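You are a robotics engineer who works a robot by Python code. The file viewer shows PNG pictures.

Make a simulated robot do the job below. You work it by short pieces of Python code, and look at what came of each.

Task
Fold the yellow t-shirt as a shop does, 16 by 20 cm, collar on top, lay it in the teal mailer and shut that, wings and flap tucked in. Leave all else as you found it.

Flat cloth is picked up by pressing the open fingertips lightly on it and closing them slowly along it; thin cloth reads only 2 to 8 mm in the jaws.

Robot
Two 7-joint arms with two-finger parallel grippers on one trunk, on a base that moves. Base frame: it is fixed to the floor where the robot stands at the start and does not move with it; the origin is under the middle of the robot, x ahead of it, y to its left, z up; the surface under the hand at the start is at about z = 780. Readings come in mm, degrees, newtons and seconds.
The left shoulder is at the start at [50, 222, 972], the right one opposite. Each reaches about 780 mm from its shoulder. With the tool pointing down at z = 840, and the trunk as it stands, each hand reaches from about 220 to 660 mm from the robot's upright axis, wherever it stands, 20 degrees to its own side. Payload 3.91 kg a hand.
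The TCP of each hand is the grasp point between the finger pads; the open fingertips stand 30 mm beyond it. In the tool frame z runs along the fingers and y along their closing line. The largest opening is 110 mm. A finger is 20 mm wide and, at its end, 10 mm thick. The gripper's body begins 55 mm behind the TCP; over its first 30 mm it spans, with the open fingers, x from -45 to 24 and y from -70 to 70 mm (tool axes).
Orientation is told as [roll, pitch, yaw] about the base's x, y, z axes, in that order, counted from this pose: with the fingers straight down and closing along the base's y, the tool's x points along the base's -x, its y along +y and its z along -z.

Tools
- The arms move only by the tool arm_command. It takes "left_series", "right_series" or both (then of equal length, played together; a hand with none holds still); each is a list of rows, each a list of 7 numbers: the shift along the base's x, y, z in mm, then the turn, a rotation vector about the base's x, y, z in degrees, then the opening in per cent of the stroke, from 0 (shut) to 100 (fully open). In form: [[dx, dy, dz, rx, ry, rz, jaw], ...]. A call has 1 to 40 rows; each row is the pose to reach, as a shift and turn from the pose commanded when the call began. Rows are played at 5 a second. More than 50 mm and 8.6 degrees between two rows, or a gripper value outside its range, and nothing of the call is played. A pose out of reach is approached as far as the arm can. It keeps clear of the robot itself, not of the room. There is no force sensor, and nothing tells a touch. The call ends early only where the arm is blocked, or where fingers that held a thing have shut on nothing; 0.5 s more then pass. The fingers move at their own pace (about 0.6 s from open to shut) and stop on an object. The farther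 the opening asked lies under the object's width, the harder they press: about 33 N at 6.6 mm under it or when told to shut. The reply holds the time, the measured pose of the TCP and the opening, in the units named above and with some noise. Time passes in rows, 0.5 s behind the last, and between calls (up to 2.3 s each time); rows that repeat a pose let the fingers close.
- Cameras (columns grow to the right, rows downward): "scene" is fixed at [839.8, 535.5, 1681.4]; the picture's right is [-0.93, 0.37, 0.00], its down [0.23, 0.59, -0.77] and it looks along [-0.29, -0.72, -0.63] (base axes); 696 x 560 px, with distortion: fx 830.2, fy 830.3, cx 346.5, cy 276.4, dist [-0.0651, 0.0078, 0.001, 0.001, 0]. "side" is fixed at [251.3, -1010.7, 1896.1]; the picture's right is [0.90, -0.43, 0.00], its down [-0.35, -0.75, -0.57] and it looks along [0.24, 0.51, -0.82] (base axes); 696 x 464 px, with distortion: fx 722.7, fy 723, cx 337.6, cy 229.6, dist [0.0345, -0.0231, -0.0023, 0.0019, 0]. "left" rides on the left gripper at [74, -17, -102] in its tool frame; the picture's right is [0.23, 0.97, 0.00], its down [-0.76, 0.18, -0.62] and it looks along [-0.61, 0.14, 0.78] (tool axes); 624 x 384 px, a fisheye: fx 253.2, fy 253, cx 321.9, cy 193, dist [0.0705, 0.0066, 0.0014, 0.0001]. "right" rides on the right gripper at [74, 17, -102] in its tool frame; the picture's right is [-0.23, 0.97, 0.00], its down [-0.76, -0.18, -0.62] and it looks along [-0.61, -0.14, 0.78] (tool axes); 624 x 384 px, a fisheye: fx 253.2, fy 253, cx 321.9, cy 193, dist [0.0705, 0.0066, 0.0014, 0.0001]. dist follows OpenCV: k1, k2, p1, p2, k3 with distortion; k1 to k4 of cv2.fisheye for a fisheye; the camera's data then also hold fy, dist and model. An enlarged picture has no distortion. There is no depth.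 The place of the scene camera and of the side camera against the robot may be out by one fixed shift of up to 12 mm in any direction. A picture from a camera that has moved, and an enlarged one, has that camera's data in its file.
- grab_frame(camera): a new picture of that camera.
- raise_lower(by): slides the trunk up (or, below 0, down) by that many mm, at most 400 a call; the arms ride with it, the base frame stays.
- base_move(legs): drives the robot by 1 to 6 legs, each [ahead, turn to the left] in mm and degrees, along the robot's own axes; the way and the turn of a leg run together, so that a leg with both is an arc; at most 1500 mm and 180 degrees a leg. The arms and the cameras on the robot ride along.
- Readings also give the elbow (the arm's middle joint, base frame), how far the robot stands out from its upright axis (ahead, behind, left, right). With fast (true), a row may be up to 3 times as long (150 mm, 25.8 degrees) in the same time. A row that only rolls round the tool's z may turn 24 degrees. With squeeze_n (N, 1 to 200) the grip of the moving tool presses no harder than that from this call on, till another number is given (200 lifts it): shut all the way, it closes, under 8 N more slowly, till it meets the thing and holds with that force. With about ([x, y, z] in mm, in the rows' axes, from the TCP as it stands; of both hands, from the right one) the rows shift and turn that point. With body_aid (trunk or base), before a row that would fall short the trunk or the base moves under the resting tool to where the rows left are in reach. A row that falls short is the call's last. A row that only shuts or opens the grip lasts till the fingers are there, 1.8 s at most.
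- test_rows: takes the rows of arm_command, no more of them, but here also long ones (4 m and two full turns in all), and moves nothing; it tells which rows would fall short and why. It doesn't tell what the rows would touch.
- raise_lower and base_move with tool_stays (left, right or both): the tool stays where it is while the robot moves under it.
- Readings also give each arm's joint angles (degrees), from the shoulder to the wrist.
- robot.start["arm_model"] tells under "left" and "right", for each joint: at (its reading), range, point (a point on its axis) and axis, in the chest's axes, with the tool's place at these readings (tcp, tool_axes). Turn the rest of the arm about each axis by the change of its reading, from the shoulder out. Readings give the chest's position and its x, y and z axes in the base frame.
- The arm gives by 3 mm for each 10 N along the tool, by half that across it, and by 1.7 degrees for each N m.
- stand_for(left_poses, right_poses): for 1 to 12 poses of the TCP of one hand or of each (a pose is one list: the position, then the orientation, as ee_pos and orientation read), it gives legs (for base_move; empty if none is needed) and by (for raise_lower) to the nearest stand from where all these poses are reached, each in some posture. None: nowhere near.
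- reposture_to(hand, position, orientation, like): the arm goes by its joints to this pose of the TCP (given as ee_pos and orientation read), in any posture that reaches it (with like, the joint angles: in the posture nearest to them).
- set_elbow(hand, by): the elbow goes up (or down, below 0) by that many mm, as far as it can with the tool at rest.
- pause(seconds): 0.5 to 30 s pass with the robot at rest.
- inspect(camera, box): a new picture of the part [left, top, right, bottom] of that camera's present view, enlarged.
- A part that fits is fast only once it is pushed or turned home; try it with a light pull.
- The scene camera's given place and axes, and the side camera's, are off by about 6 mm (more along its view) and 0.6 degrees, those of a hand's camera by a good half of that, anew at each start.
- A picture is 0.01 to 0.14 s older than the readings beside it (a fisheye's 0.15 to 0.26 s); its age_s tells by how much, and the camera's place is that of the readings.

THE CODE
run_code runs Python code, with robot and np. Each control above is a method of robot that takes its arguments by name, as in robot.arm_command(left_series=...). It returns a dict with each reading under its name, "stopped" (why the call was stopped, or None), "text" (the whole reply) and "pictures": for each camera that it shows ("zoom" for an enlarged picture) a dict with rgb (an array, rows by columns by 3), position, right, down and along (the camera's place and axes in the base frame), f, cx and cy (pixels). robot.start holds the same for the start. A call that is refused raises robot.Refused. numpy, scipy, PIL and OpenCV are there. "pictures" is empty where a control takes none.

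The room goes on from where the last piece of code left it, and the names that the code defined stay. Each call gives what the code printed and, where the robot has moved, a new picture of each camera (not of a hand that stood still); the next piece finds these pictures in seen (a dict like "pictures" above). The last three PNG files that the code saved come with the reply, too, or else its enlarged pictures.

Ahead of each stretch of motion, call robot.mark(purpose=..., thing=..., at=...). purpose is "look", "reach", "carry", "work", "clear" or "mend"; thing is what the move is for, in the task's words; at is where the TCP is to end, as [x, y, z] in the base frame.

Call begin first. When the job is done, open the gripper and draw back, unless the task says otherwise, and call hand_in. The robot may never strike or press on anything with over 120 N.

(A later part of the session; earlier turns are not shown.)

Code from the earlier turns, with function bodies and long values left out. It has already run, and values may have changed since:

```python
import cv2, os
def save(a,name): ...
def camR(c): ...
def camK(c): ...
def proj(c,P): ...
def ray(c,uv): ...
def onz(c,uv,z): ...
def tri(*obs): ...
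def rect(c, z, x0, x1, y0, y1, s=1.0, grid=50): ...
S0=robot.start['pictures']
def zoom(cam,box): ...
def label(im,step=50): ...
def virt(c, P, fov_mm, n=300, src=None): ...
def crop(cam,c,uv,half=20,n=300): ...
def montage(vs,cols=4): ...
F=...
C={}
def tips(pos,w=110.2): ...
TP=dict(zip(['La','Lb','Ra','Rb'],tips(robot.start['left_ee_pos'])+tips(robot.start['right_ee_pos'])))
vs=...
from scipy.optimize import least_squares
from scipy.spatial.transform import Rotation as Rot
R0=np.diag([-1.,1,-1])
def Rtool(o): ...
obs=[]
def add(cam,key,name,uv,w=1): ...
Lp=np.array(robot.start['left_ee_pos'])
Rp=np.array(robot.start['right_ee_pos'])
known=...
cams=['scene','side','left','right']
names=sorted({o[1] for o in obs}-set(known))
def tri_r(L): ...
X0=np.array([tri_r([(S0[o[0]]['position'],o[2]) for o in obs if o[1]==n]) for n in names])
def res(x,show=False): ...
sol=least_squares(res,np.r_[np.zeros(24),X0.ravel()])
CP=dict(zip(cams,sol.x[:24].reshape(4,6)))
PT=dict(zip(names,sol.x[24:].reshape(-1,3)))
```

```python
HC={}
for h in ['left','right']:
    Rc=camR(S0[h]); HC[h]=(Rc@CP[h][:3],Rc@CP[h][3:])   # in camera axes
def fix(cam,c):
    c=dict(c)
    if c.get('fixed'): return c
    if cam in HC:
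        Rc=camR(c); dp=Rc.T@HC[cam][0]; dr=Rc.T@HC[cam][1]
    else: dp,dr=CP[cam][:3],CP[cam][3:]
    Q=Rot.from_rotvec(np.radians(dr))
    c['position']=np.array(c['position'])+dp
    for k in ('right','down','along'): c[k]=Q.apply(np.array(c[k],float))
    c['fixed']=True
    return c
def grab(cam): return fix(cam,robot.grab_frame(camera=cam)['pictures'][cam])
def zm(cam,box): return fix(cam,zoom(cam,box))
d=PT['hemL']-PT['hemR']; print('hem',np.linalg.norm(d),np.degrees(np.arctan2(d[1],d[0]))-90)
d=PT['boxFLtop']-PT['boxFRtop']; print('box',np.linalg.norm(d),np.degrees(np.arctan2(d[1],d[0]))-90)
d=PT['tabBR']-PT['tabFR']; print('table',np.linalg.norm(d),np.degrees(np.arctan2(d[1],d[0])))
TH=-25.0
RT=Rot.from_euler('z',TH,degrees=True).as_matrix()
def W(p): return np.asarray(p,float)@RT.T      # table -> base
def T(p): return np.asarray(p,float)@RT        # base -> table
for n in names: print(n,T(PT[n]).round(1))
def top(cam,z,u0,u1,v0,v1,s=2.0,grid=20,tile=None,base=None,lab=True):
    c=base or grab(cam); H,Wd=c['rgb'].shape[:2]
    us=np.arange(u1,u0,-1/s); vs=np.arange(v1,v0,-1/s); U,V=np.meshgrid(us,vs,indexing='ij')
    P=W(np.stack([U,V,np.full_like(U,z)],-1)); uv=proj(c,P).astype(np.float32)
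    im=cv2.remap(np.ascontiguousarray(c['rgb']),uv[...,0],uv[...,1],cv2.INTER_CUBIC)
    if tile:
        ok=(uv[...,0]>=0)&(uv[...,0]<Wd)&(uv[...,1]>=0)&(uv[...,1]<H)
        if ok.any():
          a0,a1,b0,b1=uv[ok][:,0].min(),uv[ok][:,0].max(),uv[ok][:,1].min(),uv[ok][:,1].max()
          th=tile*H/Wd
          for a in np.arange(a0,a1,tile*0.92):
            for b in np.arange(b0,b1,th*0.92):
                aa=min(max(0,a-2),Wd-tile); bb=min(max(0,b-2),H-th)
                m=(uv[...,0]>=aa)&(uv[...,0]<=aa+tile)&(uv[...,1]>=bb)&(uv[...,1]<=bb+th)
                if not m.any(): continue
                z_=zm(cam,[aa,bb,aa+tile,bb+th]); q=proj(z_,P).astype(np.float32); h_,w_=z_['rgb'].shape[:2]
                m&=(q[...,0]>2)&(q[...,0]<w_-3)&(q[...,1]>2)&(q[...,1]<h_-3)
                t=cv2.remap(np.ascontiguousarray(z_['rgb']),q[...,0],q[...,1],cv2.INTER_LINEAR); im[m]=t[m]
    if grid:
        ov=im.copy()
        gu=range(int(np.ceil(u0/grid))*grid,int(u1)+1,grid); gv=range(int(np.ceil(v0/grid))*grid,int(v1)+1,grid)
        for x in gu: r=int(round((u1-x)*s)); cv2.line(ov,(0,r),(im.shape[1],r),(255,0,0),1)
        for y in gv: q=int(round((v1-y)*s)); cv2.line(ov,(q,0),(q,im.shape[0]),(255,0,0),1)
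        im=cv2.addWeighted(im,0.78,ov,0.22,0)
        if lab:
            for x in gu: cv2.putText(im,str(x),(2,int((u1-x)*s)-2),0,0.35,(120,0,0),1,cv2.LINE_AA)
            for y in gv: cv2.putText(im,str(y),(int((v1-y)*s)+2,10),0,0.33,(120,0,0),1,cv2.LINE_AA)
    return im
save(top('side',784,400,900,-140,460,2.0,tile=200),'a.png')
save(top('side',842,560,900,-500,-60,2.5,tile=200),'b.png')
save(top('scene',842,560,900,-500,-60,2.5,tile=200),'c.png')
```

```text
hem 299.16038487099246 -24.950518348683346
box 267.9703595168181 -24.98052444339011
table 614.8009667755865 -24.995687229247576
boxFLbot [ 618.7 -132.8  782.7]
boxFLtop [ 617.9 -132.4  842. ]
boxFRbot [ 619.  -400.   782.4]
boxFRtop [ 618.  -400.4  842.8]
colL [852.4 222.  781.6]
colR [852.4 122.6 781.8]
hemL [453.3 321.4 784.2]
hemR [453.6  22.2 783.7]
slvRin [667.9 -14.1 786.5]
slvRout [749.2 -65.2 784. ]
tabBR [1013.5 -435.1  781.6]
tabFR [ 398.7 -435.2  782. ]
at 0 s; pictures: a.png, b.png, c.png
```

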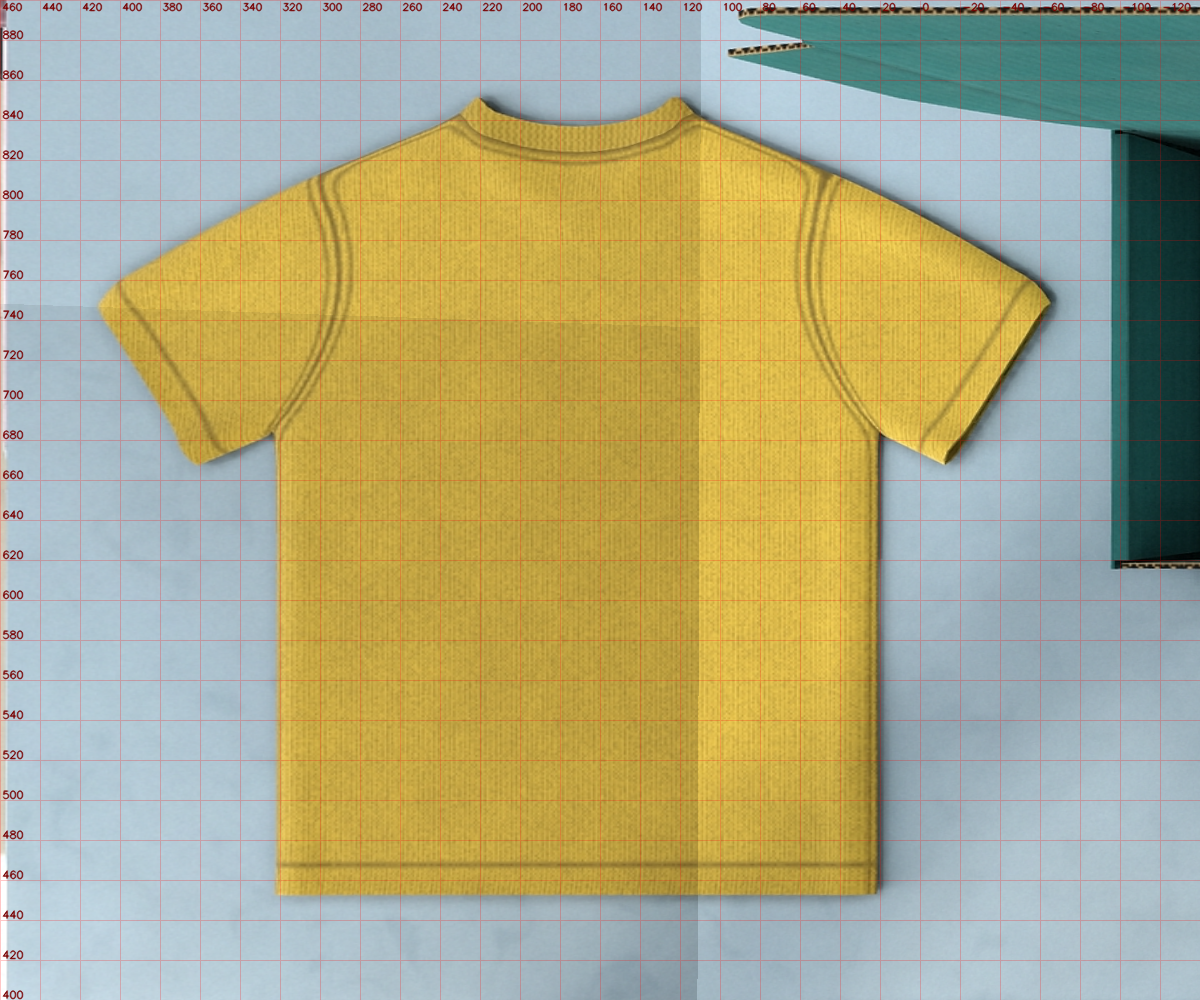

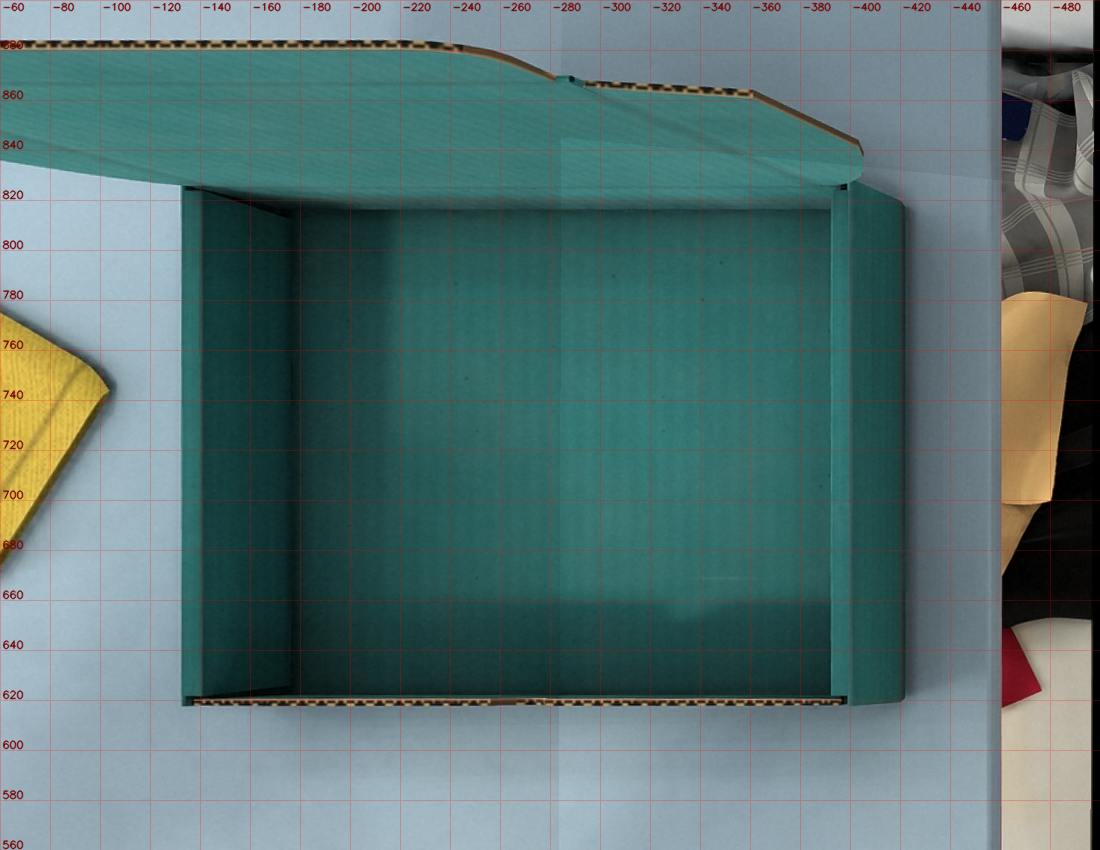

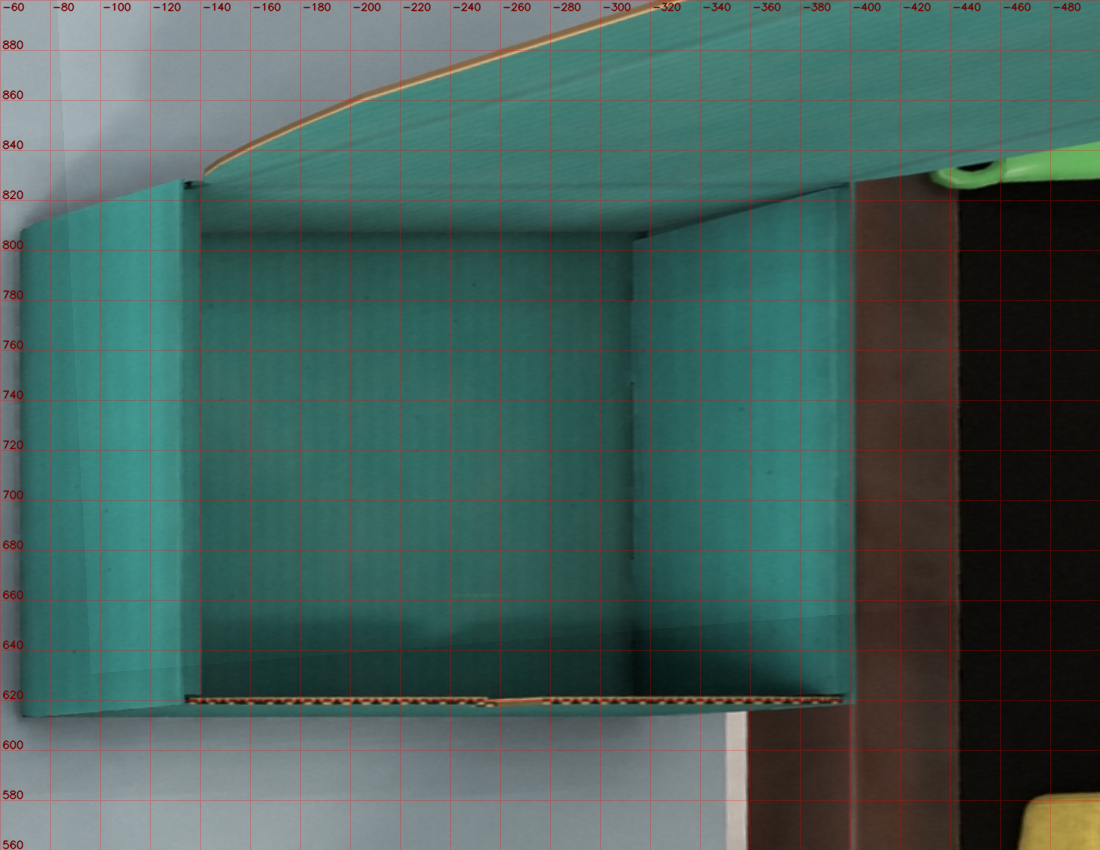

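```python
A=zm('side',[0,100,260,464]); B=zm('scene',[440,150,696,560]); Cc=zm('right',[200,0,460,160])
save(label(A['rgb']),'a.png'); save(label(B['rgb']),'b.png'); save(label(Cc['rgb']),'c.png')
SF={k:fix(k,v) for k,v in S0.items()}
print(T(onz(SF['right'],[(305,78),(345,72),(400,85),(262,70),(100,30)],0)).round())
print(T(onz(SF['left'],[(240,32),(280,45),(325,75),(470,225)],0)).round())
print('cloths',T(tri((SF['right'],(364,70)),(SF['left'],(296,45)))[0]), tri((SF['right'],(364,70)),(SF['left'],(296,45)))[1])
print('cloths',T(tri((SF['right'],(405,84)),(SF['left'],(331,75)))[0]), tri((SF['right'],(405,84)),(SF['left'],(331,75)))[1])
print('cloths',T(tri((SF['right'],(314,75)),(SF['left'],(249,31)))[0]), tri((SF['right'],(314,75)),(SF['left'],(249,31)))[1])
```

```text
[[  568.  -138.     0.]
 [  508.    20.     0.]
 [  502.   266.     0.]
 [  565.  -323.     0.]
 [  436. -1132.     0.]]
[[ 564. -138.    0.]
 [ 514.   30.    0.]
 [ 502.  257.    0.]
 [ 597. 1621.    0.]]
cloths [469.83806475  84.35924306  53.2988344 ] [2.4, 2.4]
cloths [481.81379301 269.4339687   45.56593274] [2.5, 2.5]
cloths [ 538.44587439 -104.1091959    25.32124784] [3.9, 3.9]
at 0 s; pictures: a.png, b.png, c.png
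```

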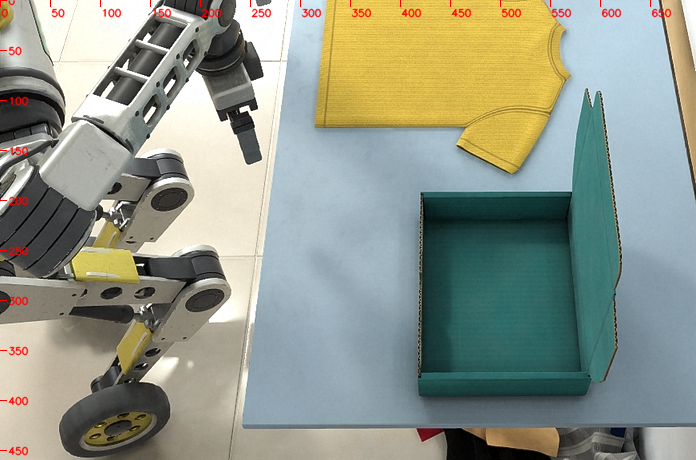

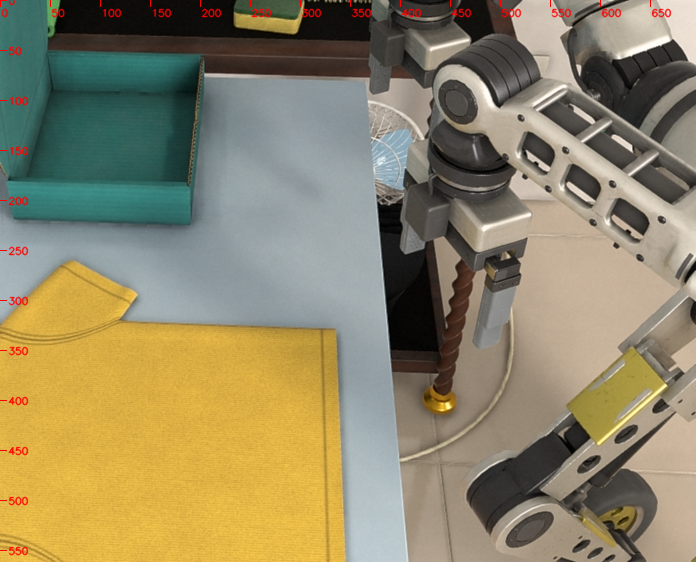

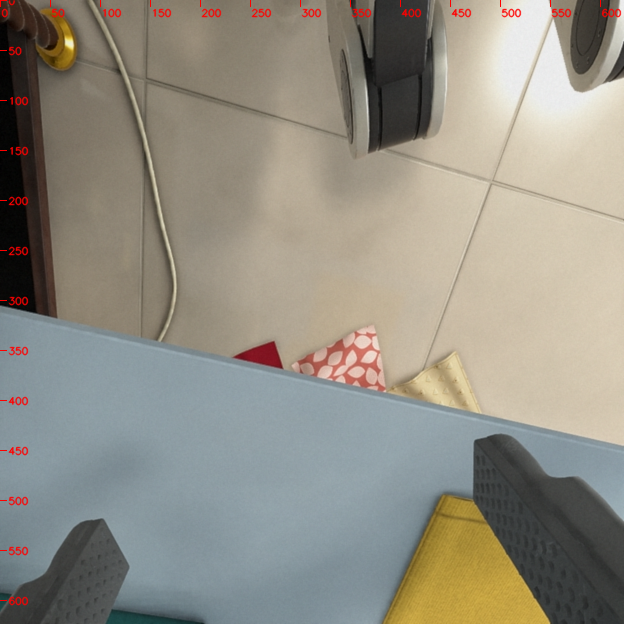

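```python
print('knee R',tri((A,(205,268)),(B,(500,490)),(Cc,(390,100))))
print('knee R front',tri((A,(228,280)),(Cc,(362,152))))
print('wheel',onz(A,(118,432),110))
print('cart foot',T(tri((B,(438,402)),(Cc,(52,40)))[0]))
print('cable',T(onz(Cc,[(95,5),(140,120),(172,280),(160,340)],3)).round(), T(onz(B,[(512,310),(505,390),(460,440),(405,458)],3)).round())
print('cart corner (scene)',T(onz(SF['scene'],[(530,418)],200)), T(onz(SF['scene'],[(570,178),(230,176)],760)))
L1=zm('side',[430,160,490,200]); L2=zm('side',[430,300,500,410]); L3=zm('scene',[170,55,250,120]); L4=zm('scene',[160,140,240,295])
save(np.vstack([np.hstack([label(L1['rgb']),label(L2['rgb'])])]),'a.png'); save(np.hstack([label(L3['rgb']),label(L4['rgb'])]),'b.png')
print(L1['rgb'].shape,L3['rgb'].shape)
N=zm('right',[150,190,260,260]); save(label(N['rgb']),'c.png')
```

```text
knee R (array([ 181.7082968 , -123.30936046,  429.78828978]), [3.2, 1.6, 4.3])
knee R front (array([ 211.99481337, -157.42871291,  423.06372039]), [1.8, 1.8])
wheel [ -91.76553051 -206.50911892  110.        ]
cart foot [ 195.70535981 -518.99491296    1.56872116]
cable [[ 146. -452.    3.]
 [ 259. -384.    3.]
 [ 476. -319.    3.]
 [ 590. -338.    3.]] [[  23. -760.    3.]
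 [  67. -553.    3.]
 [ 165. -433.    3.]
 [ 267. -389.    3.]]
cart corner (scene) [ 190.93919024 -440.27742634  200.        ] [[ 171.13441202 -585.56764194  760.        ]
 [ 851.74501386 -558.95684578  760.        ]]
(460, 696, 3) (562, 696, 3)
at 0 s; pictures: a.png, b.png, c.png
```

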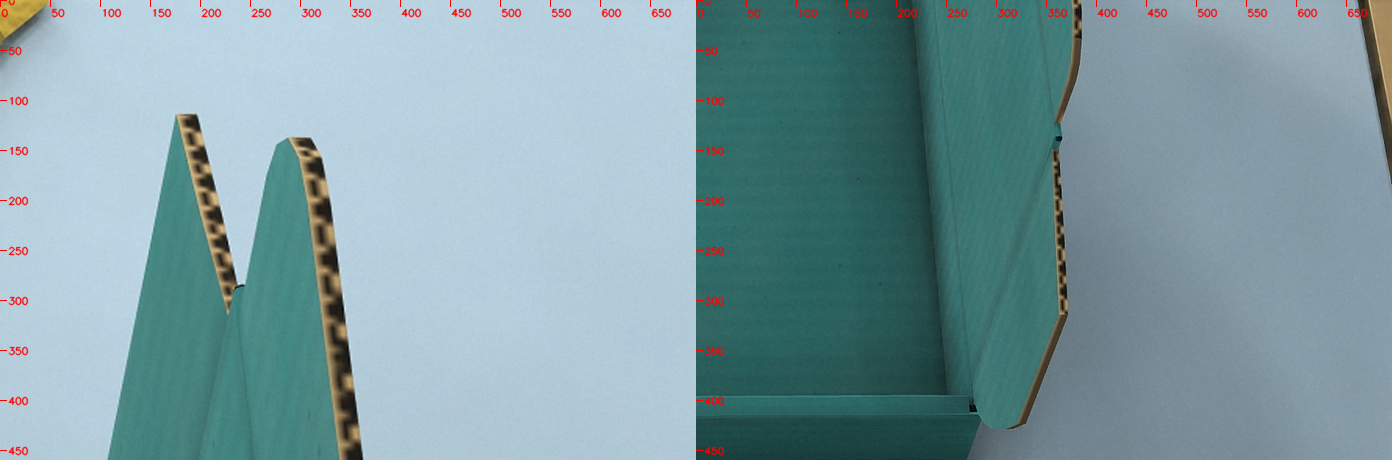

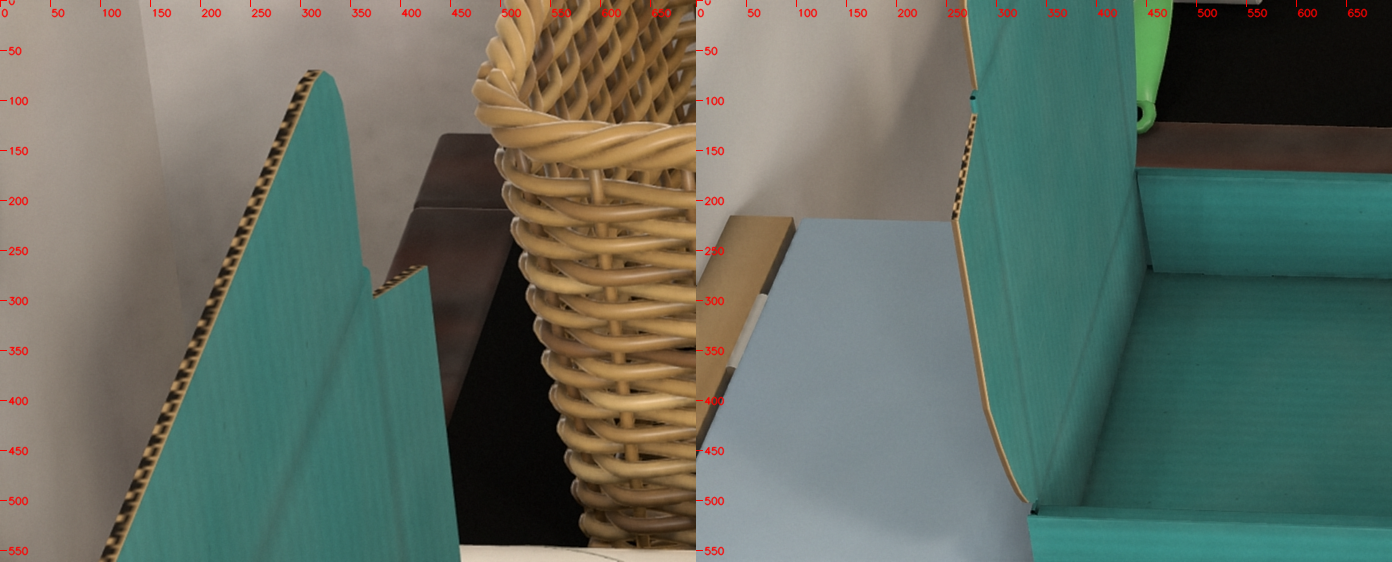

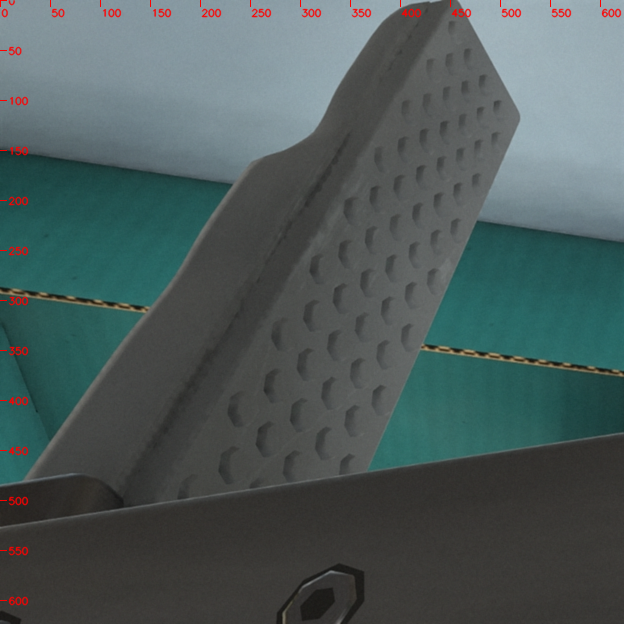

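```python
def tt(*o):
    X,e=tri(*o); return T(X).round(1),e
print('Lwing outer',tt((L1,(175,116)),(L4,(262,218))))
print('Lwing root',tt((L1,(229,312)),(L4,(281,114))))
print('Rwing outer',tt((L2,(364,313)),(L3,(427,266))))
print('Rwing root',tt((L2,(357,152)),(L3,(374,296))))
print('flap crease L',tt((L1,(236,290)),(L4,(281,95))))
print('flap crease R',tt((L2,(360,125)),(L3,(366,266))))
print('flap top R',tt((L2,(377,38)),(L3,(323,71))))
def plane_img(c,O,e1,e2,r1,r2,s=3,grid=10):
    a=np.arange(r1[0],r1[1],1/s); b=np.arange(r2[1],r2[0],-1/s); Bb,Aa=np.meshgrid(b,a,indexing='ij')
    P=W(np.array(O)+Aa[...,None]*np.array(e1)+Bb[...,None]*np.array(e2)); uv=proj(c,P).astype(np.float32)
    im=cv2.remap(np.ascontiguousarray(c['rgb']),uv[...,0],uv[...,1],cv2.INTER_CUBIC); ov=im.copy()
    for x in range(int(r1[0]//grid+1)*grid,int(r1[1]),grid):
        cv2.line(ov,(int((x-r1[0])*s),0),(int((x-r1[0])*s),im.shape[0]),(255,0,0),1)
    for y in range(int(r2[0]//grid+1)*grid,int(r2[1]),grid):
        cv2.line(ov,(0,int((r2[1]-y)*s)),(im.shape[1],int((r2[1]-y)*s)),(255,0,0),1)
    im=cv2.addWeighted(im,0.8,ov,0.2,0)
    for x in range(int(r1[0]//grid+1)*grid,int(r1[1]),grid): cv2.putText(im,str(x),(int((x-r1[0])*s),10),0,0.33,(255,255,255),1,cv2.LINE_AA)
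    for y in range(int(r2[0]//grid+1)*grid,int(r2[1]),grid): cv2.putText(im,str(y),(0,int((r2[1]-y)*s)),0,0.33,(255,255,255),1,cv2.LINE_AA)
    return im
L5=zm('scene',[150,50,260,300]); L6=zm('side',[400,160,510,420])
```

```text
Lwing outer (array([ 825.6,  -96. , 1021.2]), [0.2, 0.2])
Lwing root (array([ 826.2, -142.7, 1038. ]), [0.1, 0.1])
Rwing outer (array([ 826. , -436.5, 1021.9]), [0.0, 0.0])
Rwing root (array([ 826.3, -389.9, 1039. ]), [0.1, 0.1])
flap crease L (array([ 825.8, -144.8, 1045.4]), [0.2, 0.2])
flap crease R (array([ 826.2, -385. , 1047.9]), [0.1, 0.1])
flap top R (array([ 826.9, -377.2, 1091.2]), [1.1, 1.1])
at 0 s; pictures: 087_zoom.png, 088_zoom.png
```

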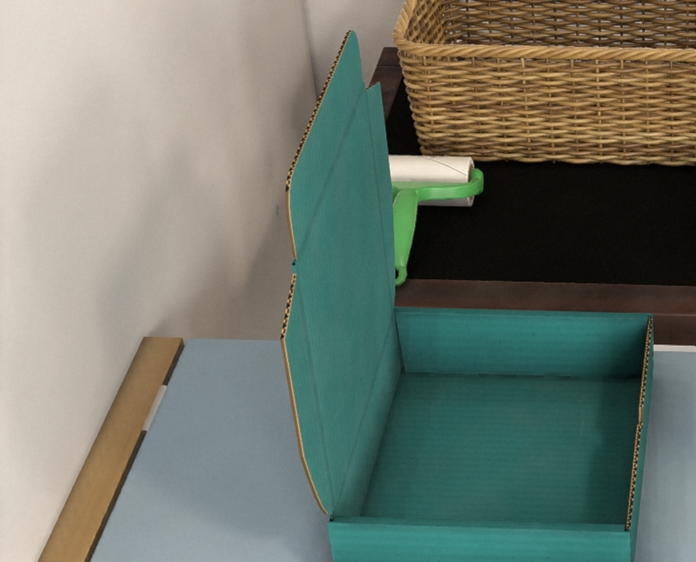

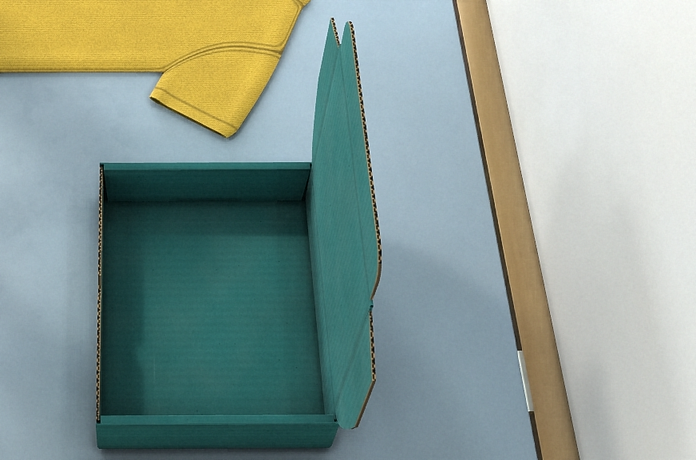

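```python
save(plane_img(L5,(826,0,0),(0,-1,0),(0,0,1),(70,460),(770,1120),s=2.5,grid=20),'a.png')
save(plane_img(L6,(826,0,0),(0,-1,0),(0,0,1),(70,460),(770,1120),s=2.5,grid=20),'b.png')
N=zm('scene',[310,185,360,320]); save(plane_img(N,(619,0,0),(0,-1,0),(0,0,1),(120,420),(770,860),s=3.5,grid=20),'c.png')
```

```text
at 0 s; pictures: a.png, b.png, c.png
```

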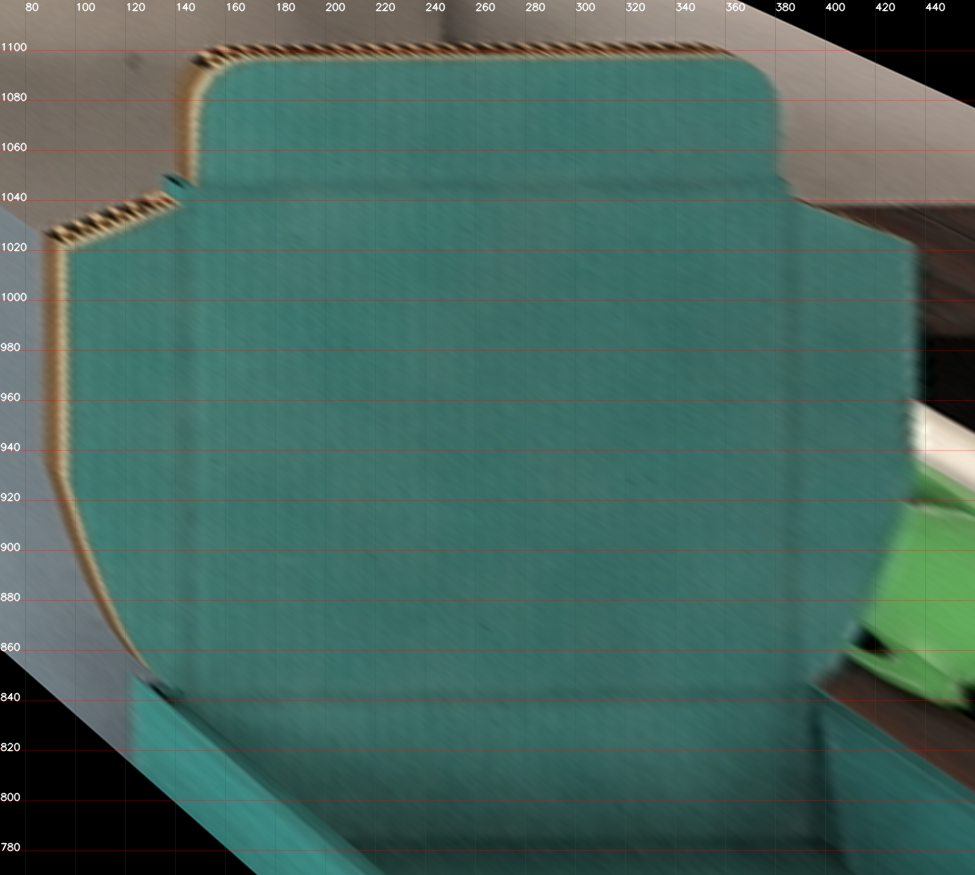

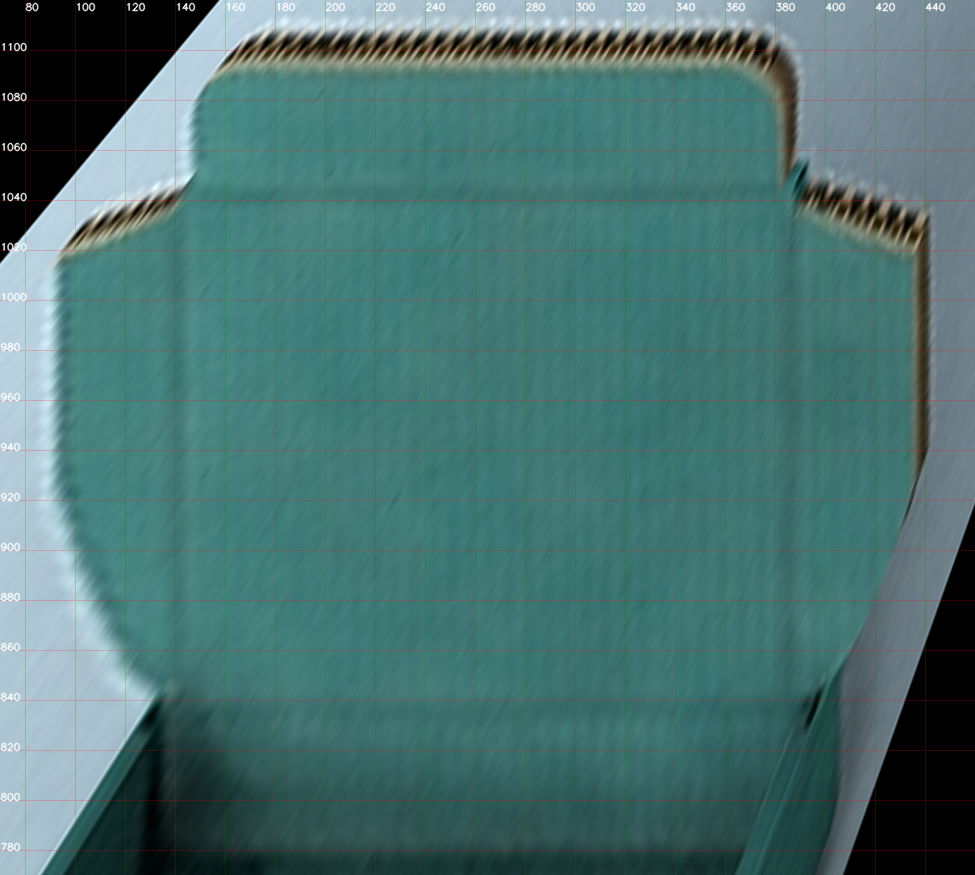

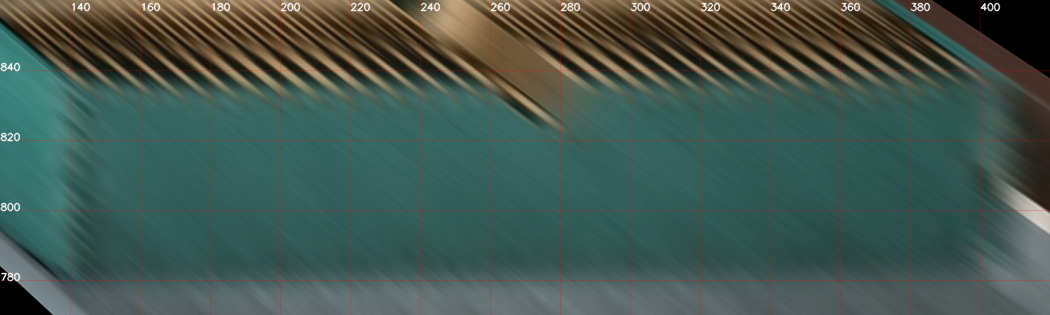

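```python
AM=robot.start['arm_model']
def rv(a,deg): 
    a=np.asarray(a,float); a=a/np.linalg.norm(a); t=np.radians(deg); K=np.array([[0,-a[2],a[1]],[a[2],0,-a[0]],[-a[1],a[0],0]])
    return np.eye(3)+np.sin(t)*K+(1-np.cos(t))*K@K
def fk(h,q):
    m=AM[h]; R=np.eye(3); t=np.zeros(3); pts=[]
    for i in range(7):
        p=np.array(m['point'][i]); pts.append(R@p+t); Q=rv(m['axis'][i],q[i]-m['at'][i])
        t=t+R@(p-Q@p); R=R@Q
    return R@np.array(m['tcp'])+t,R@np.array(m['tool_axes']).T,pts
def sp1(k,p,q):
    pp=p-k*(p@k); qq=q-k*(q@k); return np.degrees(np.arctan2(k@np.cross(pp,qq),pp@qq))
def sp4(hh,k,p,d):
    a=hh@(p-k*(p@k)); b=hh@np.cross(k,p); c=d-(hh@k)*(p@k); r=np.hypot(a,b)
    if abs(c)>r: return []
    f=np.arctan2(b,a); g=np.arccos(c/r); return [np.degrees(f+g),np.degrees(f-g)]
def dec(ax,R):
    out=[]
    for b in sp4(ax[0],ax[1],ax[2],ax[0]@R@ax[2]):
        Rb=rv(ax[1],b); a=sp1(ax[0],Rb@ax[2],R@ax[2]); c=-sp1(ax[2],Rb.T@ax[0],R.T@ax[0]); out.append((a,b,c))
    return out
def wrap(a): return (np.asarray(a)+180)%360-180
AX={h:[np.array(a)/np.linalg.norm(a) for a in AM[h]['axis']] for h in AM}
def ik(h,p,R,sw=np.arange(0,360,10)):
    m=AM[h]; ax=AX[h]; S=np.array(m['point'][1]); E=np.array(m['point'][3]); W0=np.array(m['point'][5]); at=np.array(m['at']); lim=np.array(m['range'])
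    Rt0=np.array(m['tool_axes']).T; G=R@Rt0.T; Wt=p+G@(W0-np.array(m['tcp'])); D=np.linalg.norm(Wt-S); out=[]
    a=W0-E; b=S-E
    for d4 in sp4(b,ax[3],a,(a@a+b@b-D*D)/2):
        q4=wrap(at[3]+d4)
        if not lim[3,0]<=q4<=lim[3,1]: continue
        R4=rv(ax[3],d4); w=E+R4@a-S; n=(Wt-S)/D; c=np.cross(w/D,n); Ra=rv(c,np.degrees(np.arctan2(np.linalg.norm(c),w@n/D))) if np.linalg.norm(c)>1e-9 else np.eye(3)
        for s in sw:
            R3=rv(n,s)@Ra
            for t in dec(ax[:3],R3):
                q3=wrap(at[:3]+t); m3=min((q3-lim[:3,0]).min(),(lim[:3,1]-q3).min())
                if m3<0: continue
                for u in dec(ax[4:],(R3@R4).T@G):
                    q7=wrap(at[4:]+u); m7=min((q7-lim[4:,0]).min(),(lim[4:,1]-q7).min())
                    if m7<0: continue
                    out.append((min(m3,m7,q4-lim[3,0],lim[3,1]-q4),np.r_[q3,q4,q7],S+R3@(E-S),Wt))
    return out
def tool(yaw=0,ru=0,rvv=0):
    # fingers down, closing along v; yawed, then tilted about u, then about v (table axes)
    return rv([0,1,0],rvv)@rv([1,0,0],ru)@rv([0,0,1],yaw)@R0
def to_chest(st,p,R):
    Q=rv([0,0,1],st[2]); return Q.T@(np.array(p,float)-[st[0],st[1],st[3]]),Q.T@R
def best(h,st,p,R,sw=np.arange(0,360,15)):
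    o=ik(h,*to_chest(st,p,R),sw=sw)
    o=[x for x in o if x[2][2]+st[3]>880]
    return max(o,key=lambda x:x[0]) if o else None
import time
t0=time.time(); o=ik('left',np.array([403,-22.9,31.7]),R0); print(time.time()-t0,len(o))
for x in o[:40:3]: print(round(x[0]),x[1].round(),x[2].round())
def P6(p,R):
    e=Rot.from_matrix(RT@R@R0).as_euler('xyz',degrees=True); return [float(x) for x in list(W(p))+list(e)]
print(robot.stand_for(left_poses=[P6((475,35,812),tool()),P6((830,230,812),tool())],right_poses=[P6((735,-40,812),tool()),P6((830,115,812),tool())]))
```

```text
0.014877080917358398 16
17 [ 125.    7.  -94.   77.  -56.   98. -109.] [295. 240. 170.]
22 [ 131.    6. -103.   77.  131.  -93.   67.] [277. 235. 193.]
25 [ 143.    2. -119.   77.  -33.   85. -122.] [239. 215. 231.]
9 [ 148.   -1. -127.   77.  155.  -82.   52.] [219. 199. 244.]
6 [ 113.    6.  -77.   77.  -70.  109. -103.] [323. 235. 120.]
11 [ 119.    7.  -85.   77.  117. -104.   74.] [310. 239. 145.]
{'stopped': None, 'text': 'legs: [[0.0, 11.3], [382.4, 0.0], [0.0, -41.3]]\nby: -100.0', 'legs': [[0.0, 11.3], [382.4, 0.0], [0.0, -41.3]], 'by': -100.0, 'pictures': {}}
at 0 s; pictures: scene, side
```

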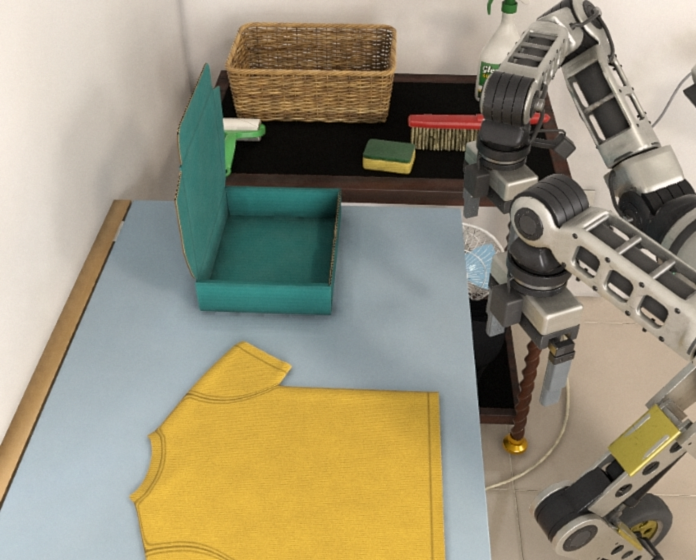

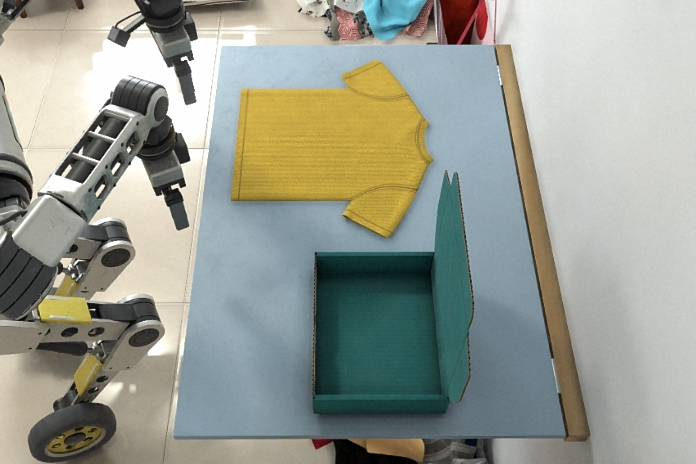

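```python
def segd(a,b,c,d,n=7):
    t=np.linspace(0,1,n)[:,None]; P=a+(b-a)*t; e=d-c; s=np.clip((P-c)@e/(e@e+1e-9),0,1)[:,None]
    return np.linalg.norm(P-(c+s*e),axis=1).min()
def caps(h,p,R,E,Wt):
    S=np.array(AM[h]['point'][1]); sg=-1 if h=='left' else 1
    L=lambda x,y,z:p+R@np.array([x,y,z],float)
    return [(S,E,55),(E,Wt,48),(Wt,L(0,0,-110),45),(L(-10,-40,-85),L(-10,40,-85),38),(L(50,sg*10,-115),L(78,sg*17,-108),25),(L(0,0,-55),L(0,0,20),14)]
CH=[(np.array([10,-110,0.]),np.array([10,110,0.]),105),(np.array([0,0,-250.]),np.array([0,0,250.]),105)]
def clr(c1,c2): return min(segd(a,b,c,d)-r-q for a,b,r in c1 for c,d,q in c2)
def opts(h,st,p,R,sw=np.arange(0,360,20),mm=4):
    pc,Rc=to_chest(st,p,R); out=[]
    for m,q,E,Wt in ik(h,pc,Rc,sw=sw):
        if m<mm or q[5]<0 or E[2]+st[3]<880: continue
        c=caps(h,pc,Rc,E,Wt); out.append((m,q,c,clr(c[1:],CH),E))
    return out
def pair(st,PL,PR):
    a=opts('left',st,*PL); 
    if not a: return -999
    b=opts('right',st,*PR)
    if not b: return -999
    return max(min(clr(x[2],y[2]),x[3]+20,y[3]+20,x[0]*5,y[0]*5) for x in a[:6] for y in b[:6])
def foldkeys(side,tilt=45):
    s=1 if side=='R' else -1   # direction of travel
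    f=lambda d:172-s*d
    near=[((475,f(137),812),tool()),((475,f(80),850),tool(ru=-s*tilt/2)),((475,f(10),812),tool(ru=-s*tilt))]
    far=[((735,f(215),812),tool()),((735,f(80),890),tool(ru=-s*tilt/2)),((735,f(-70),812),tool(ru=-s*tilt))]
    return near,far
print(tool(ru=-45)[:,2])
t0=time.time()
for side in 'R':
  near,far=foldkeys(side)
  for farhand in ('left','right'):
    res_=[]
    for u0 in (170,230):
      for v0 in (0,80,160,240,320):
        for hd in ((-40,-25,-10) if farhand=='left' else (10,25,40)):
          st=(u0,v0,hd,972); sc=999
          for i in (0,2,1):
            sc=min(sc,pair(st,far[i],near[i]) if farhand=='left' else pair(st,near[i],far[i]))
            if sc<-100: break
          res_.append((round(sc),st))
    print(side,farhand,sorted(res_,reverse=True)[:8],time.time()-t0)
```

```text
[ 0.         -0.70710678 -0.70710678]
R left [(-999, (230, 320, -10, 972)), (-999, (230, 320, -25, 972)), (-999, (230, 320, -40, 972)), (-999, (230, 240, -10, 972)), (-999, (230, 240, -25, 972)), (-999, (230, 240, -40, 972)), (-999, (230, 160, -10, 972)), (-999, (230, 160, -25, 972))] 0.6811246871948242
R right [(-999, (230, 320, 40, 972)), (-999, (230, 320, 25, 972)), (-999, (230, 320, 10, 972)), (-999, (230, 240, 40, 972)), (-999, (230, 240, 25, 972)), (-999, (230, 240, 10, 972)), (-999, (230, 160, 40, 972)), (-999, (230, 160, 25, 972))] 1.0666041374206543
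at 0 s; pictures: none, as the robot has not moved
```

```python
near,far=foldkeys('R')
for st in [(230,160,25,972),(230,160,25,900),(230,160,25,1050),(230,160,0,972),(230,160,-25,972)]:
  print(st)
  for h in ('left','right'):
    for nm,K in (('near',near),('far',far)):
        s=''
        for p,R in K:
            o=ik(h,*to_chest(st,p,R)); 
            o=[x for x in o if x[1][5]>0]
            if o:
                b=max(o,key=lambda x:x[0]); s+=f' m{b[0]:.0f} {b[1].round().astype(int).tolist()}'
            else: s+=' none'
        print(' ',h,nm,s)
```

```text
(230, 160, 25, 972)
  left near  none m16 [104, -7, -88, 110, -77, 63, -89] m19 [113, 13, -115, 125, -57, 19, -120]
  left far  none none m14 [72, -8, -52, 46, -90, 87, -158]
  right near  none m0 [145, 26, -123, 144, -47, 73, -67] m23 [123, 0, -121, 118, -44, 89, -63]
  right far  m34 [-25, 107, 21, 110, -77, 79, -129] m16 [129, 39, -127, 96, -69, 99, -110] m6 [107, -4, -135, 54, -63, 109, -113]
(230, 160, 25, 900)
  left near  none m18 [127, -5, -91, 105, -51, 55, -101] m20 [119, 17, -106, 124, -45, 28, -123]
  left far  none none m17 [86, -5, -67, 45, -69, 84, -155]
  right near  none m6 [158, 30, -120, 138, -34, 85, -78] m22 [143, -1, -123, 118, -30, 91, -77]
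  right far  m28 [-11, 119, 11, 107, -63, 80, -135] m10 [143, 32, -137, 90, -57, 100, -119] m2 [118, -8, -145, 53, -51, 110, -120]
(230, 160, 25, 1050)
  left near  none m16 [80, -7, -89, 111, -99, 73, -88] m23 [29, 9, -57, 121, -117, 88, -122]
  left far  none none m6 [65, -10, -54, 41, -93, 83, -166]
  right near  none none m22 [102, 2, -121, 115, -62, 93, -53]
  right far  m34 [100, 81, -110, 110, -92, 80, -127] m21 [118, 40, -126, 99, -77, 93, -105] m10 [96, -5, -133, 49, -70, 105, -111]
(230, 160, 0, 972)
  left near  m13 [101, -10, -92, 102, -80, 84, -68] m17 [121, 13, -102, 127, -76, 48, -69] none
  left far  none m30 [103, 7, -93, 66, -65, 75, -122] m34 [60, 33, -49, 86, -84, 80, -138]
  right near  m0 [140, 31, -129, 144, -68, 54, -89] m19 [140, 5, -115, 125, -49, 74, -86] m6 [112, -17, -108, 100, -57, 106, -73]
  right far  m33 [107, 38, -110, 86, -76, 82, -135] m18 [123, -2, -129, 64, -56, 92, -131] none
(230, 160, -25, 972)
  left near  m23 [117, 10, -106, 121, -71, 68, -52] none none
  left far  m29 [101, 6, -104, 58, -74, 85, -105] m40 [105, 47, -93, 97, -73, 75, -105] m34 [17, 66, -6, 110, -78, 75, -132]
  right near  m20 [133, 8, -119, 124, -59, 53, -111] m14 [119, -9, -97, 108, -67, 94, -93] none
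  right far  m17 [91, -5, -84, 46, -94, 95, -155] none none
at 0 s; pictures: none, as the robot has not moved
```

```python
def score(st,KL,KR,order=None):
    sc=999
    for i in (order or range(len(KL))):
        sc=min(sc,pair(st,KL[i],KR[i]))
        if sc<-100: break
    return sc
def quick(st,h,K):
    S=np.array(AM[h]['point'][1])
    for p,R in K:
        pc,Rc=to_chest(st,p,R); D=np.linalg.norm(pc-190*Rc[:,2]-S)
        if D>580 or D<215: return False
    return True
t0=time.time(); RES={}
for side in 'RL':
  near,far=foldkeys(side,40)
  for farhand in ('left','right'):
    KL,KR=(far,near) if farhand=='left' else (near,far)
    res_=[]
    for u0 in (110,150,190,230):
      for v0 in range(-60,420,50):
        for hd in ((-50,-35,-20,-5) if farhand=='left' else (5,20,35,50)):
          st=(u0,v0,hd,972)
          if not(quick(st,'left',KL) and quick(st,'right',KR)): continue
          res_.append((round(score(st,KL,KR,(0,2,1))),st))
    RES[side,farhand]=sorted(res_,reverse=True)
    print(side,farhand,RES[side,farhand][:10],round(time.time()-t0))
```

```text
R left [(-999, (230, 340, -50, 972)), (-999, (230, 290, -50, 972)), (-999, (230, 240, -35, 972)), (-999, (230, 240, -50, 972)), (-999, (230, 190, -20, 972)), (-999, (230, 190, -35, 972)), (-999, (230, 190, -50, 972)), (-999, (230, 140, -20, 972)), (-999, (230, 140, -35, 972)), (-999, (230, 140, -50, 972))] 2
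R right [(-999, (230, 340, 5, 972)), (-999, (230, 290, 35, 972)), (-999, (230, 290, 20, 972)), (-999, (230, 290, 5, 972)), (-999, (230, 240, 50, 972)), (-999, (230, 240, 35, 972)), (-999, (230, 240, 20, 972)), (-999, (230, 240, 5, 972)), (-999, (230, 190, 50, 972)), (-999, (230, 190, 35, 972))] 2
L left [(-999, (230, 340, -50, 972)), (-999, (230, 290, -35, 972)), (-999, (230, 290, -50, 972)), (-999, (230, 240, -35, 972)), (-999, (230, 240, -50, 972)), (-999, (230, 190, -20, 972)), (-999, (230, 190, -35, 972)), (-999, (230, 190, -50, 972)), (-999, (230, 140, -5, 972)), (-999, (230, 140, -20, 972))] 2
L right [(-999, (230, 340, 20, 972)), (-999, (230, 340, 5, 972)), (-999, (230, 290, 50, 972)), (-999, (230, 290, 35, 972)), (-999, (230, 290, 20, 972)), (-999, (230, 290, 5, 972)), (-999, (230, 240, 50, 972)), (-999, (230, 240, 35, 972)), (-999, (230, 240, 20, 972)), (-999, (230, 240, 5, 972))] 4
at 0 s; pictures: none, as the robot has not moved
```

```python
def rmap(h,R,z,cz=972):
    print('      '+''.join(f'{y:5d}' for y in range(400,-601,-50)))
    for x in range(750,99,-50):
        s=f'{x:5d} '
        for y in range(400,-601,-50):
            o=[k for k in ik(h,np.array([x,y,z-cz],float),R,sw=np.arange(0,360,15)) if k[1][5]>0 and k[2][2]+cz>880]
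            s+=f'{max(k[0] for k in o):5.0f}' if o else '    .'
        print(s)
for nm,R in (('down',tool()),('wrist to left 40',tool(ru=-40)),('wrist to right 40',tool(ru=40))):
    print(nm); rmap('right',R,812)
```

```text
down
        400  350  300  250  200  150  100   50    0  -50 -100 -150 -200 -250 -300 -350 -400 -450 -500 -550 -600
  750     .    .    .    .    .    .    .    .    .    .    .    .    .    .    .    .    .    .    .    .    .
  700     .    .    .    .    .    .    .    .    .    .    .    .    .    .    .    .    .    .    .    .    .
  650     .    .    .    .    .    .    .    .    .    .    .    .    .    .    .    .    .    .    .    .    .
  600     .    .    .    .    .    .    .    .    .   20   24   22   19   13   12   20   23    .    .    .    .
  550     .    .    .    .    .    .    .   12   23   30   30   29   28   24   18   14   18   25   30    .    .
  500     .    .    .    .    .    .   10   21   29   34   33   32   30   28   25   18   15   21   27   33    .
  450     .    .    .    .    .    5   16   26   33   37   36   34   32   30   27   23   15   18   26   33   35
  400     .    .    .    .    .    9   19   29   35   37   35   31   30   30   29   26   18   19   23   30   38
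  350     .    .    .    .    .   10   20   29   35   29   23   20   18   18   20   24   20   18   24   32   39
  300     .    .    .    .    0   10   20   28   26   19   13    9    7    7   10   14   20   18   27   32   39
  250     .    .    .    .    .    8   17   27   18   10    4    .    .    .    .    4   11   19   28   34   40
  200     .    .    .    .    .    5   14   20   11    2    .    .    .    .    .    .    3   12   22   32   43
  150     .    .    .    .    .    0    8   16    6    .    .    .    .    .    .    .    .    7   17   28   40
  100     .    .    .    .    .    .    2    9    2    .    .    .    .    .    .    .    .    3   14   25   37
wrist to left 40
        400  350  300  250  200  150  100   50    0  -50 -100 -150 -200 -250 -300 -350 -400 -450 -500 -550 -600
  750     .    .    .    .    .    .    .    .    .    .    .    .    .    .    .    .    .    .    .    .    .
  700     .    .    .    .    .    .    .    .    .    .    .    .    .    .    .    .    .    .    .    .    .
  650     .    .    .    .    .    .    .    .    .    .    .    .    .    .    .    .    .    .    .    .    .
  600     .    .    .    .    .    .    .    .    .    .    .   11   17   19   21   17   17   20   21    .    .
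  550     .    .    .    .    .    .    .    .    .    3   13   16   16   16   15   16   17   17   15   24   34
  500     .    .    .    .    .    .    .    .    1    9   14   14   13   13   14   15   16   18   15   17   26
  450     .    .    .    .    .    .    .    .    6   12   14   13   14   14   14   15   16   17   20   19   23
  400     .    .    .    .    .    .    .    1    7   15   16   16   16   15   15   14   13   20   27   21   20
  350     .    .    .    .    .    .    .    2    8   17   19   19   18   17   12   16   16   22   27   23   21
  300     .    .    .    .    .    .    .    1   10   15   23   22   15   10    7    7    8   11   16   23   24
  250     .    .    .    .    .    .    .    2    8   17   21   13    6    1    .    .    .    2    7   15   23
  200     .    .    .    .    .    .    .    0    7   13   15    6    .    .    .    .    .    .    .    8   17
  150     .    .    .    .    .    .    .    .    3   10   10    .    .    .    .    .    .    .    .    2   12
  100     .    .    .    .    .    .    .    .    .    4    7    .    .    .    .    .    .    .    .    .    9
wrist to right 40
        400  350  300  250  200  150  100   50    0  -50 -100 -150 -200 -250 -300 -350 -400 -450 -500 -550 -600
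  750     .    .    .    .    .    .    .    .    .    .    .    .    .    .    .    .    .    .    .    .    .
  700     .    .    .    .    .    .    .    .    .    .    .    .    .    .    .    .    .    .    .    .    .
  650     .    .    .    .    .    .    .    .    .    .    .    .    .    .    .    .    .    .    .    .    .
  600     .    .    .    .    .    .   11   21   21   19   16   11   16   16   14    .    .    .    .    .    .
  550     .    .    .    .    2   18   28   36   34   30   26   21   16   14   13   12   13    .    .    .    .
  500     .    .    .    2   15   26   35   43   43   39   34   29   23   14   13   12   11   15    .    .    .
  450     .    .    .   10   21   30   40   49   45   43   41   35   25   18   15   15   19   13   16    .    .
  400     .    .    3   14   24   33   42   37   33   30   29   30   28   21   15   18   21   23   20   10    .
  350     .    .    5   15   25   34   32   26   21   19   18   19   21   23   16   21   21   25   27   21    2
  300     .    .    5   14   24   30   22   16   11    8    7    8   11   16   17   24   25   26   29   25   13
  250     .    .    3   12   21   22   14    7    1    .    .    .    1    7   14   22   29   28   29   27   17
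  200     .    .    .    9   17   16    7    .    .    .    .    .    .    .    7   16   26   32   28   27   20
  150     .    .    .    3   11   11    1    .    .    .    .    .    .    .    1   11   21   29   26   24   22
  100     .    .    .    .    4    8    .    .    .    .    .    .    .    .    .    8   19   30   29   24   22
at 0 s; pictures: none, as the robot has not moved
```

```python
def marg(h,st,p,R):
    o=[k for k in ik(h,*to_chest(st,p,R),sw=np.arange(0,360,12)) if k[1][5]>0 and k[2][2]+st[3]>880]
    return max(k[0] for k in o) if o else -9
for cz in (880,972,1060):
  for st in [(195,172,0,cz),(215,172,0,cz),(200,172,8,cz),(200,140,8,cz),(200,130,15,cz),(200,210,-8,cz),(220,250,-10,cz)]:
    s=f'{st} nearL start {marg("left",st,(480,38,812),tool()):.0f} end '
    s+=' '.join(f'{marg("left",st,(480,150+30*np.sin(np.radians(t)),816),tool(ru=-t)):.0f}' for t in (0,15,30,45))
    s+=f' | farR start {marg("right",st,(715,-35,812),tool()):.0f} end '
    s+=' '.join(f'{marg("right",st,(715,215+30*np.sin(np.radians(t)),816),tool(ru=-t)):.0f}' for t in (0,15,30,45))
    print(s)
```

```text
(195, 172, 0, 880) nearL start 13 end 32 23 15 9 | farR start 26 end 17 0 -9 -9
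(215, 172, 0, 880) nearL start 13 end 29 20 12 5 | farR start 24 end 20 7 -9 -9
(200, 172, 8, 880) nearL start 6 end 27 28 21 15 | farR start 21 end 27 17 2 -9
(200, 140, 8, 880) nearL start 12 end 32 24 18 13 | farR start 23 end 24 10 -9 -9
(200, 130, 15, 880) nearL start 7 end 29 29 23 18 | farR start 21 end 27 17 2 -9
(200, 210, -8, 880) nearL start 14 end 32 22 12 5 | farR start 22 end 11 -9 -9 -9
(220, 250, -10, 880) nearL start 8 end 29 24 14 5 | farR start 20 end 19 8 -9 -9
(195, 172, 0, 972) nearL start 13 end 27 18 11 7 | farR start 31 end 20 6 -9 -9
(215, 172, 0, 972) nearL start 12 end 24 15 7 3 | farR start 32 end 23 10 -9 -9
(200, 172, 8, 972) nearL start 5 end 26 24 17 13 | farR start 30 end 33 20 7 -9
(200, 140, 8, 972) nearL start 11 end 27 19 14 11 | farR start 31 end 28 14 -9 -9
(200, 130, 15, 972) nearL start 6 end 27 24 19 16 | farR start 30 end 34 22 8 -9
(200, 210, -8, 972) nearL start 14 end 27 17 8 3 | farR start 26 end 14 0 -9 -9
(220, 250, -10, 972) nearL start 7 end 27 19 10 3 | farR start 23 end 22 11 -9 -9
(195, 172, 0, 1060) nearL start 13 end 28 19 14 12 | farR start 35 end 20 5 -9 -9
(215, 172, 0, 1060) nearL start 12 end 25 16 10 8 | farR start 38 end 23 10 -9 -9
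(200, 172, 8, 1060) nearL start 5 end 25 25 19 17 | farR start 36 end 33 21 7 -9
(200, 140, 8, 1060) nearL start 11 end 28 20 16 15 | farR start 37 end 27 14 -9 -9
(200, 130, 15, 1060) nearL start 6 end 27 25 21 21 | farR start 37 end 36 24 9 -9
(200, 210, -8, 1060) nearL start 14 end 28 18 11 8 | farR start 26 end 14 -9 -9 -9
(220, 250, -10, 1060) nearL start 7 end 27 20 12 8 | farR start 23 end 22 10 -9 -9
at 0 s; pictures: none, as the robot has not moved
```

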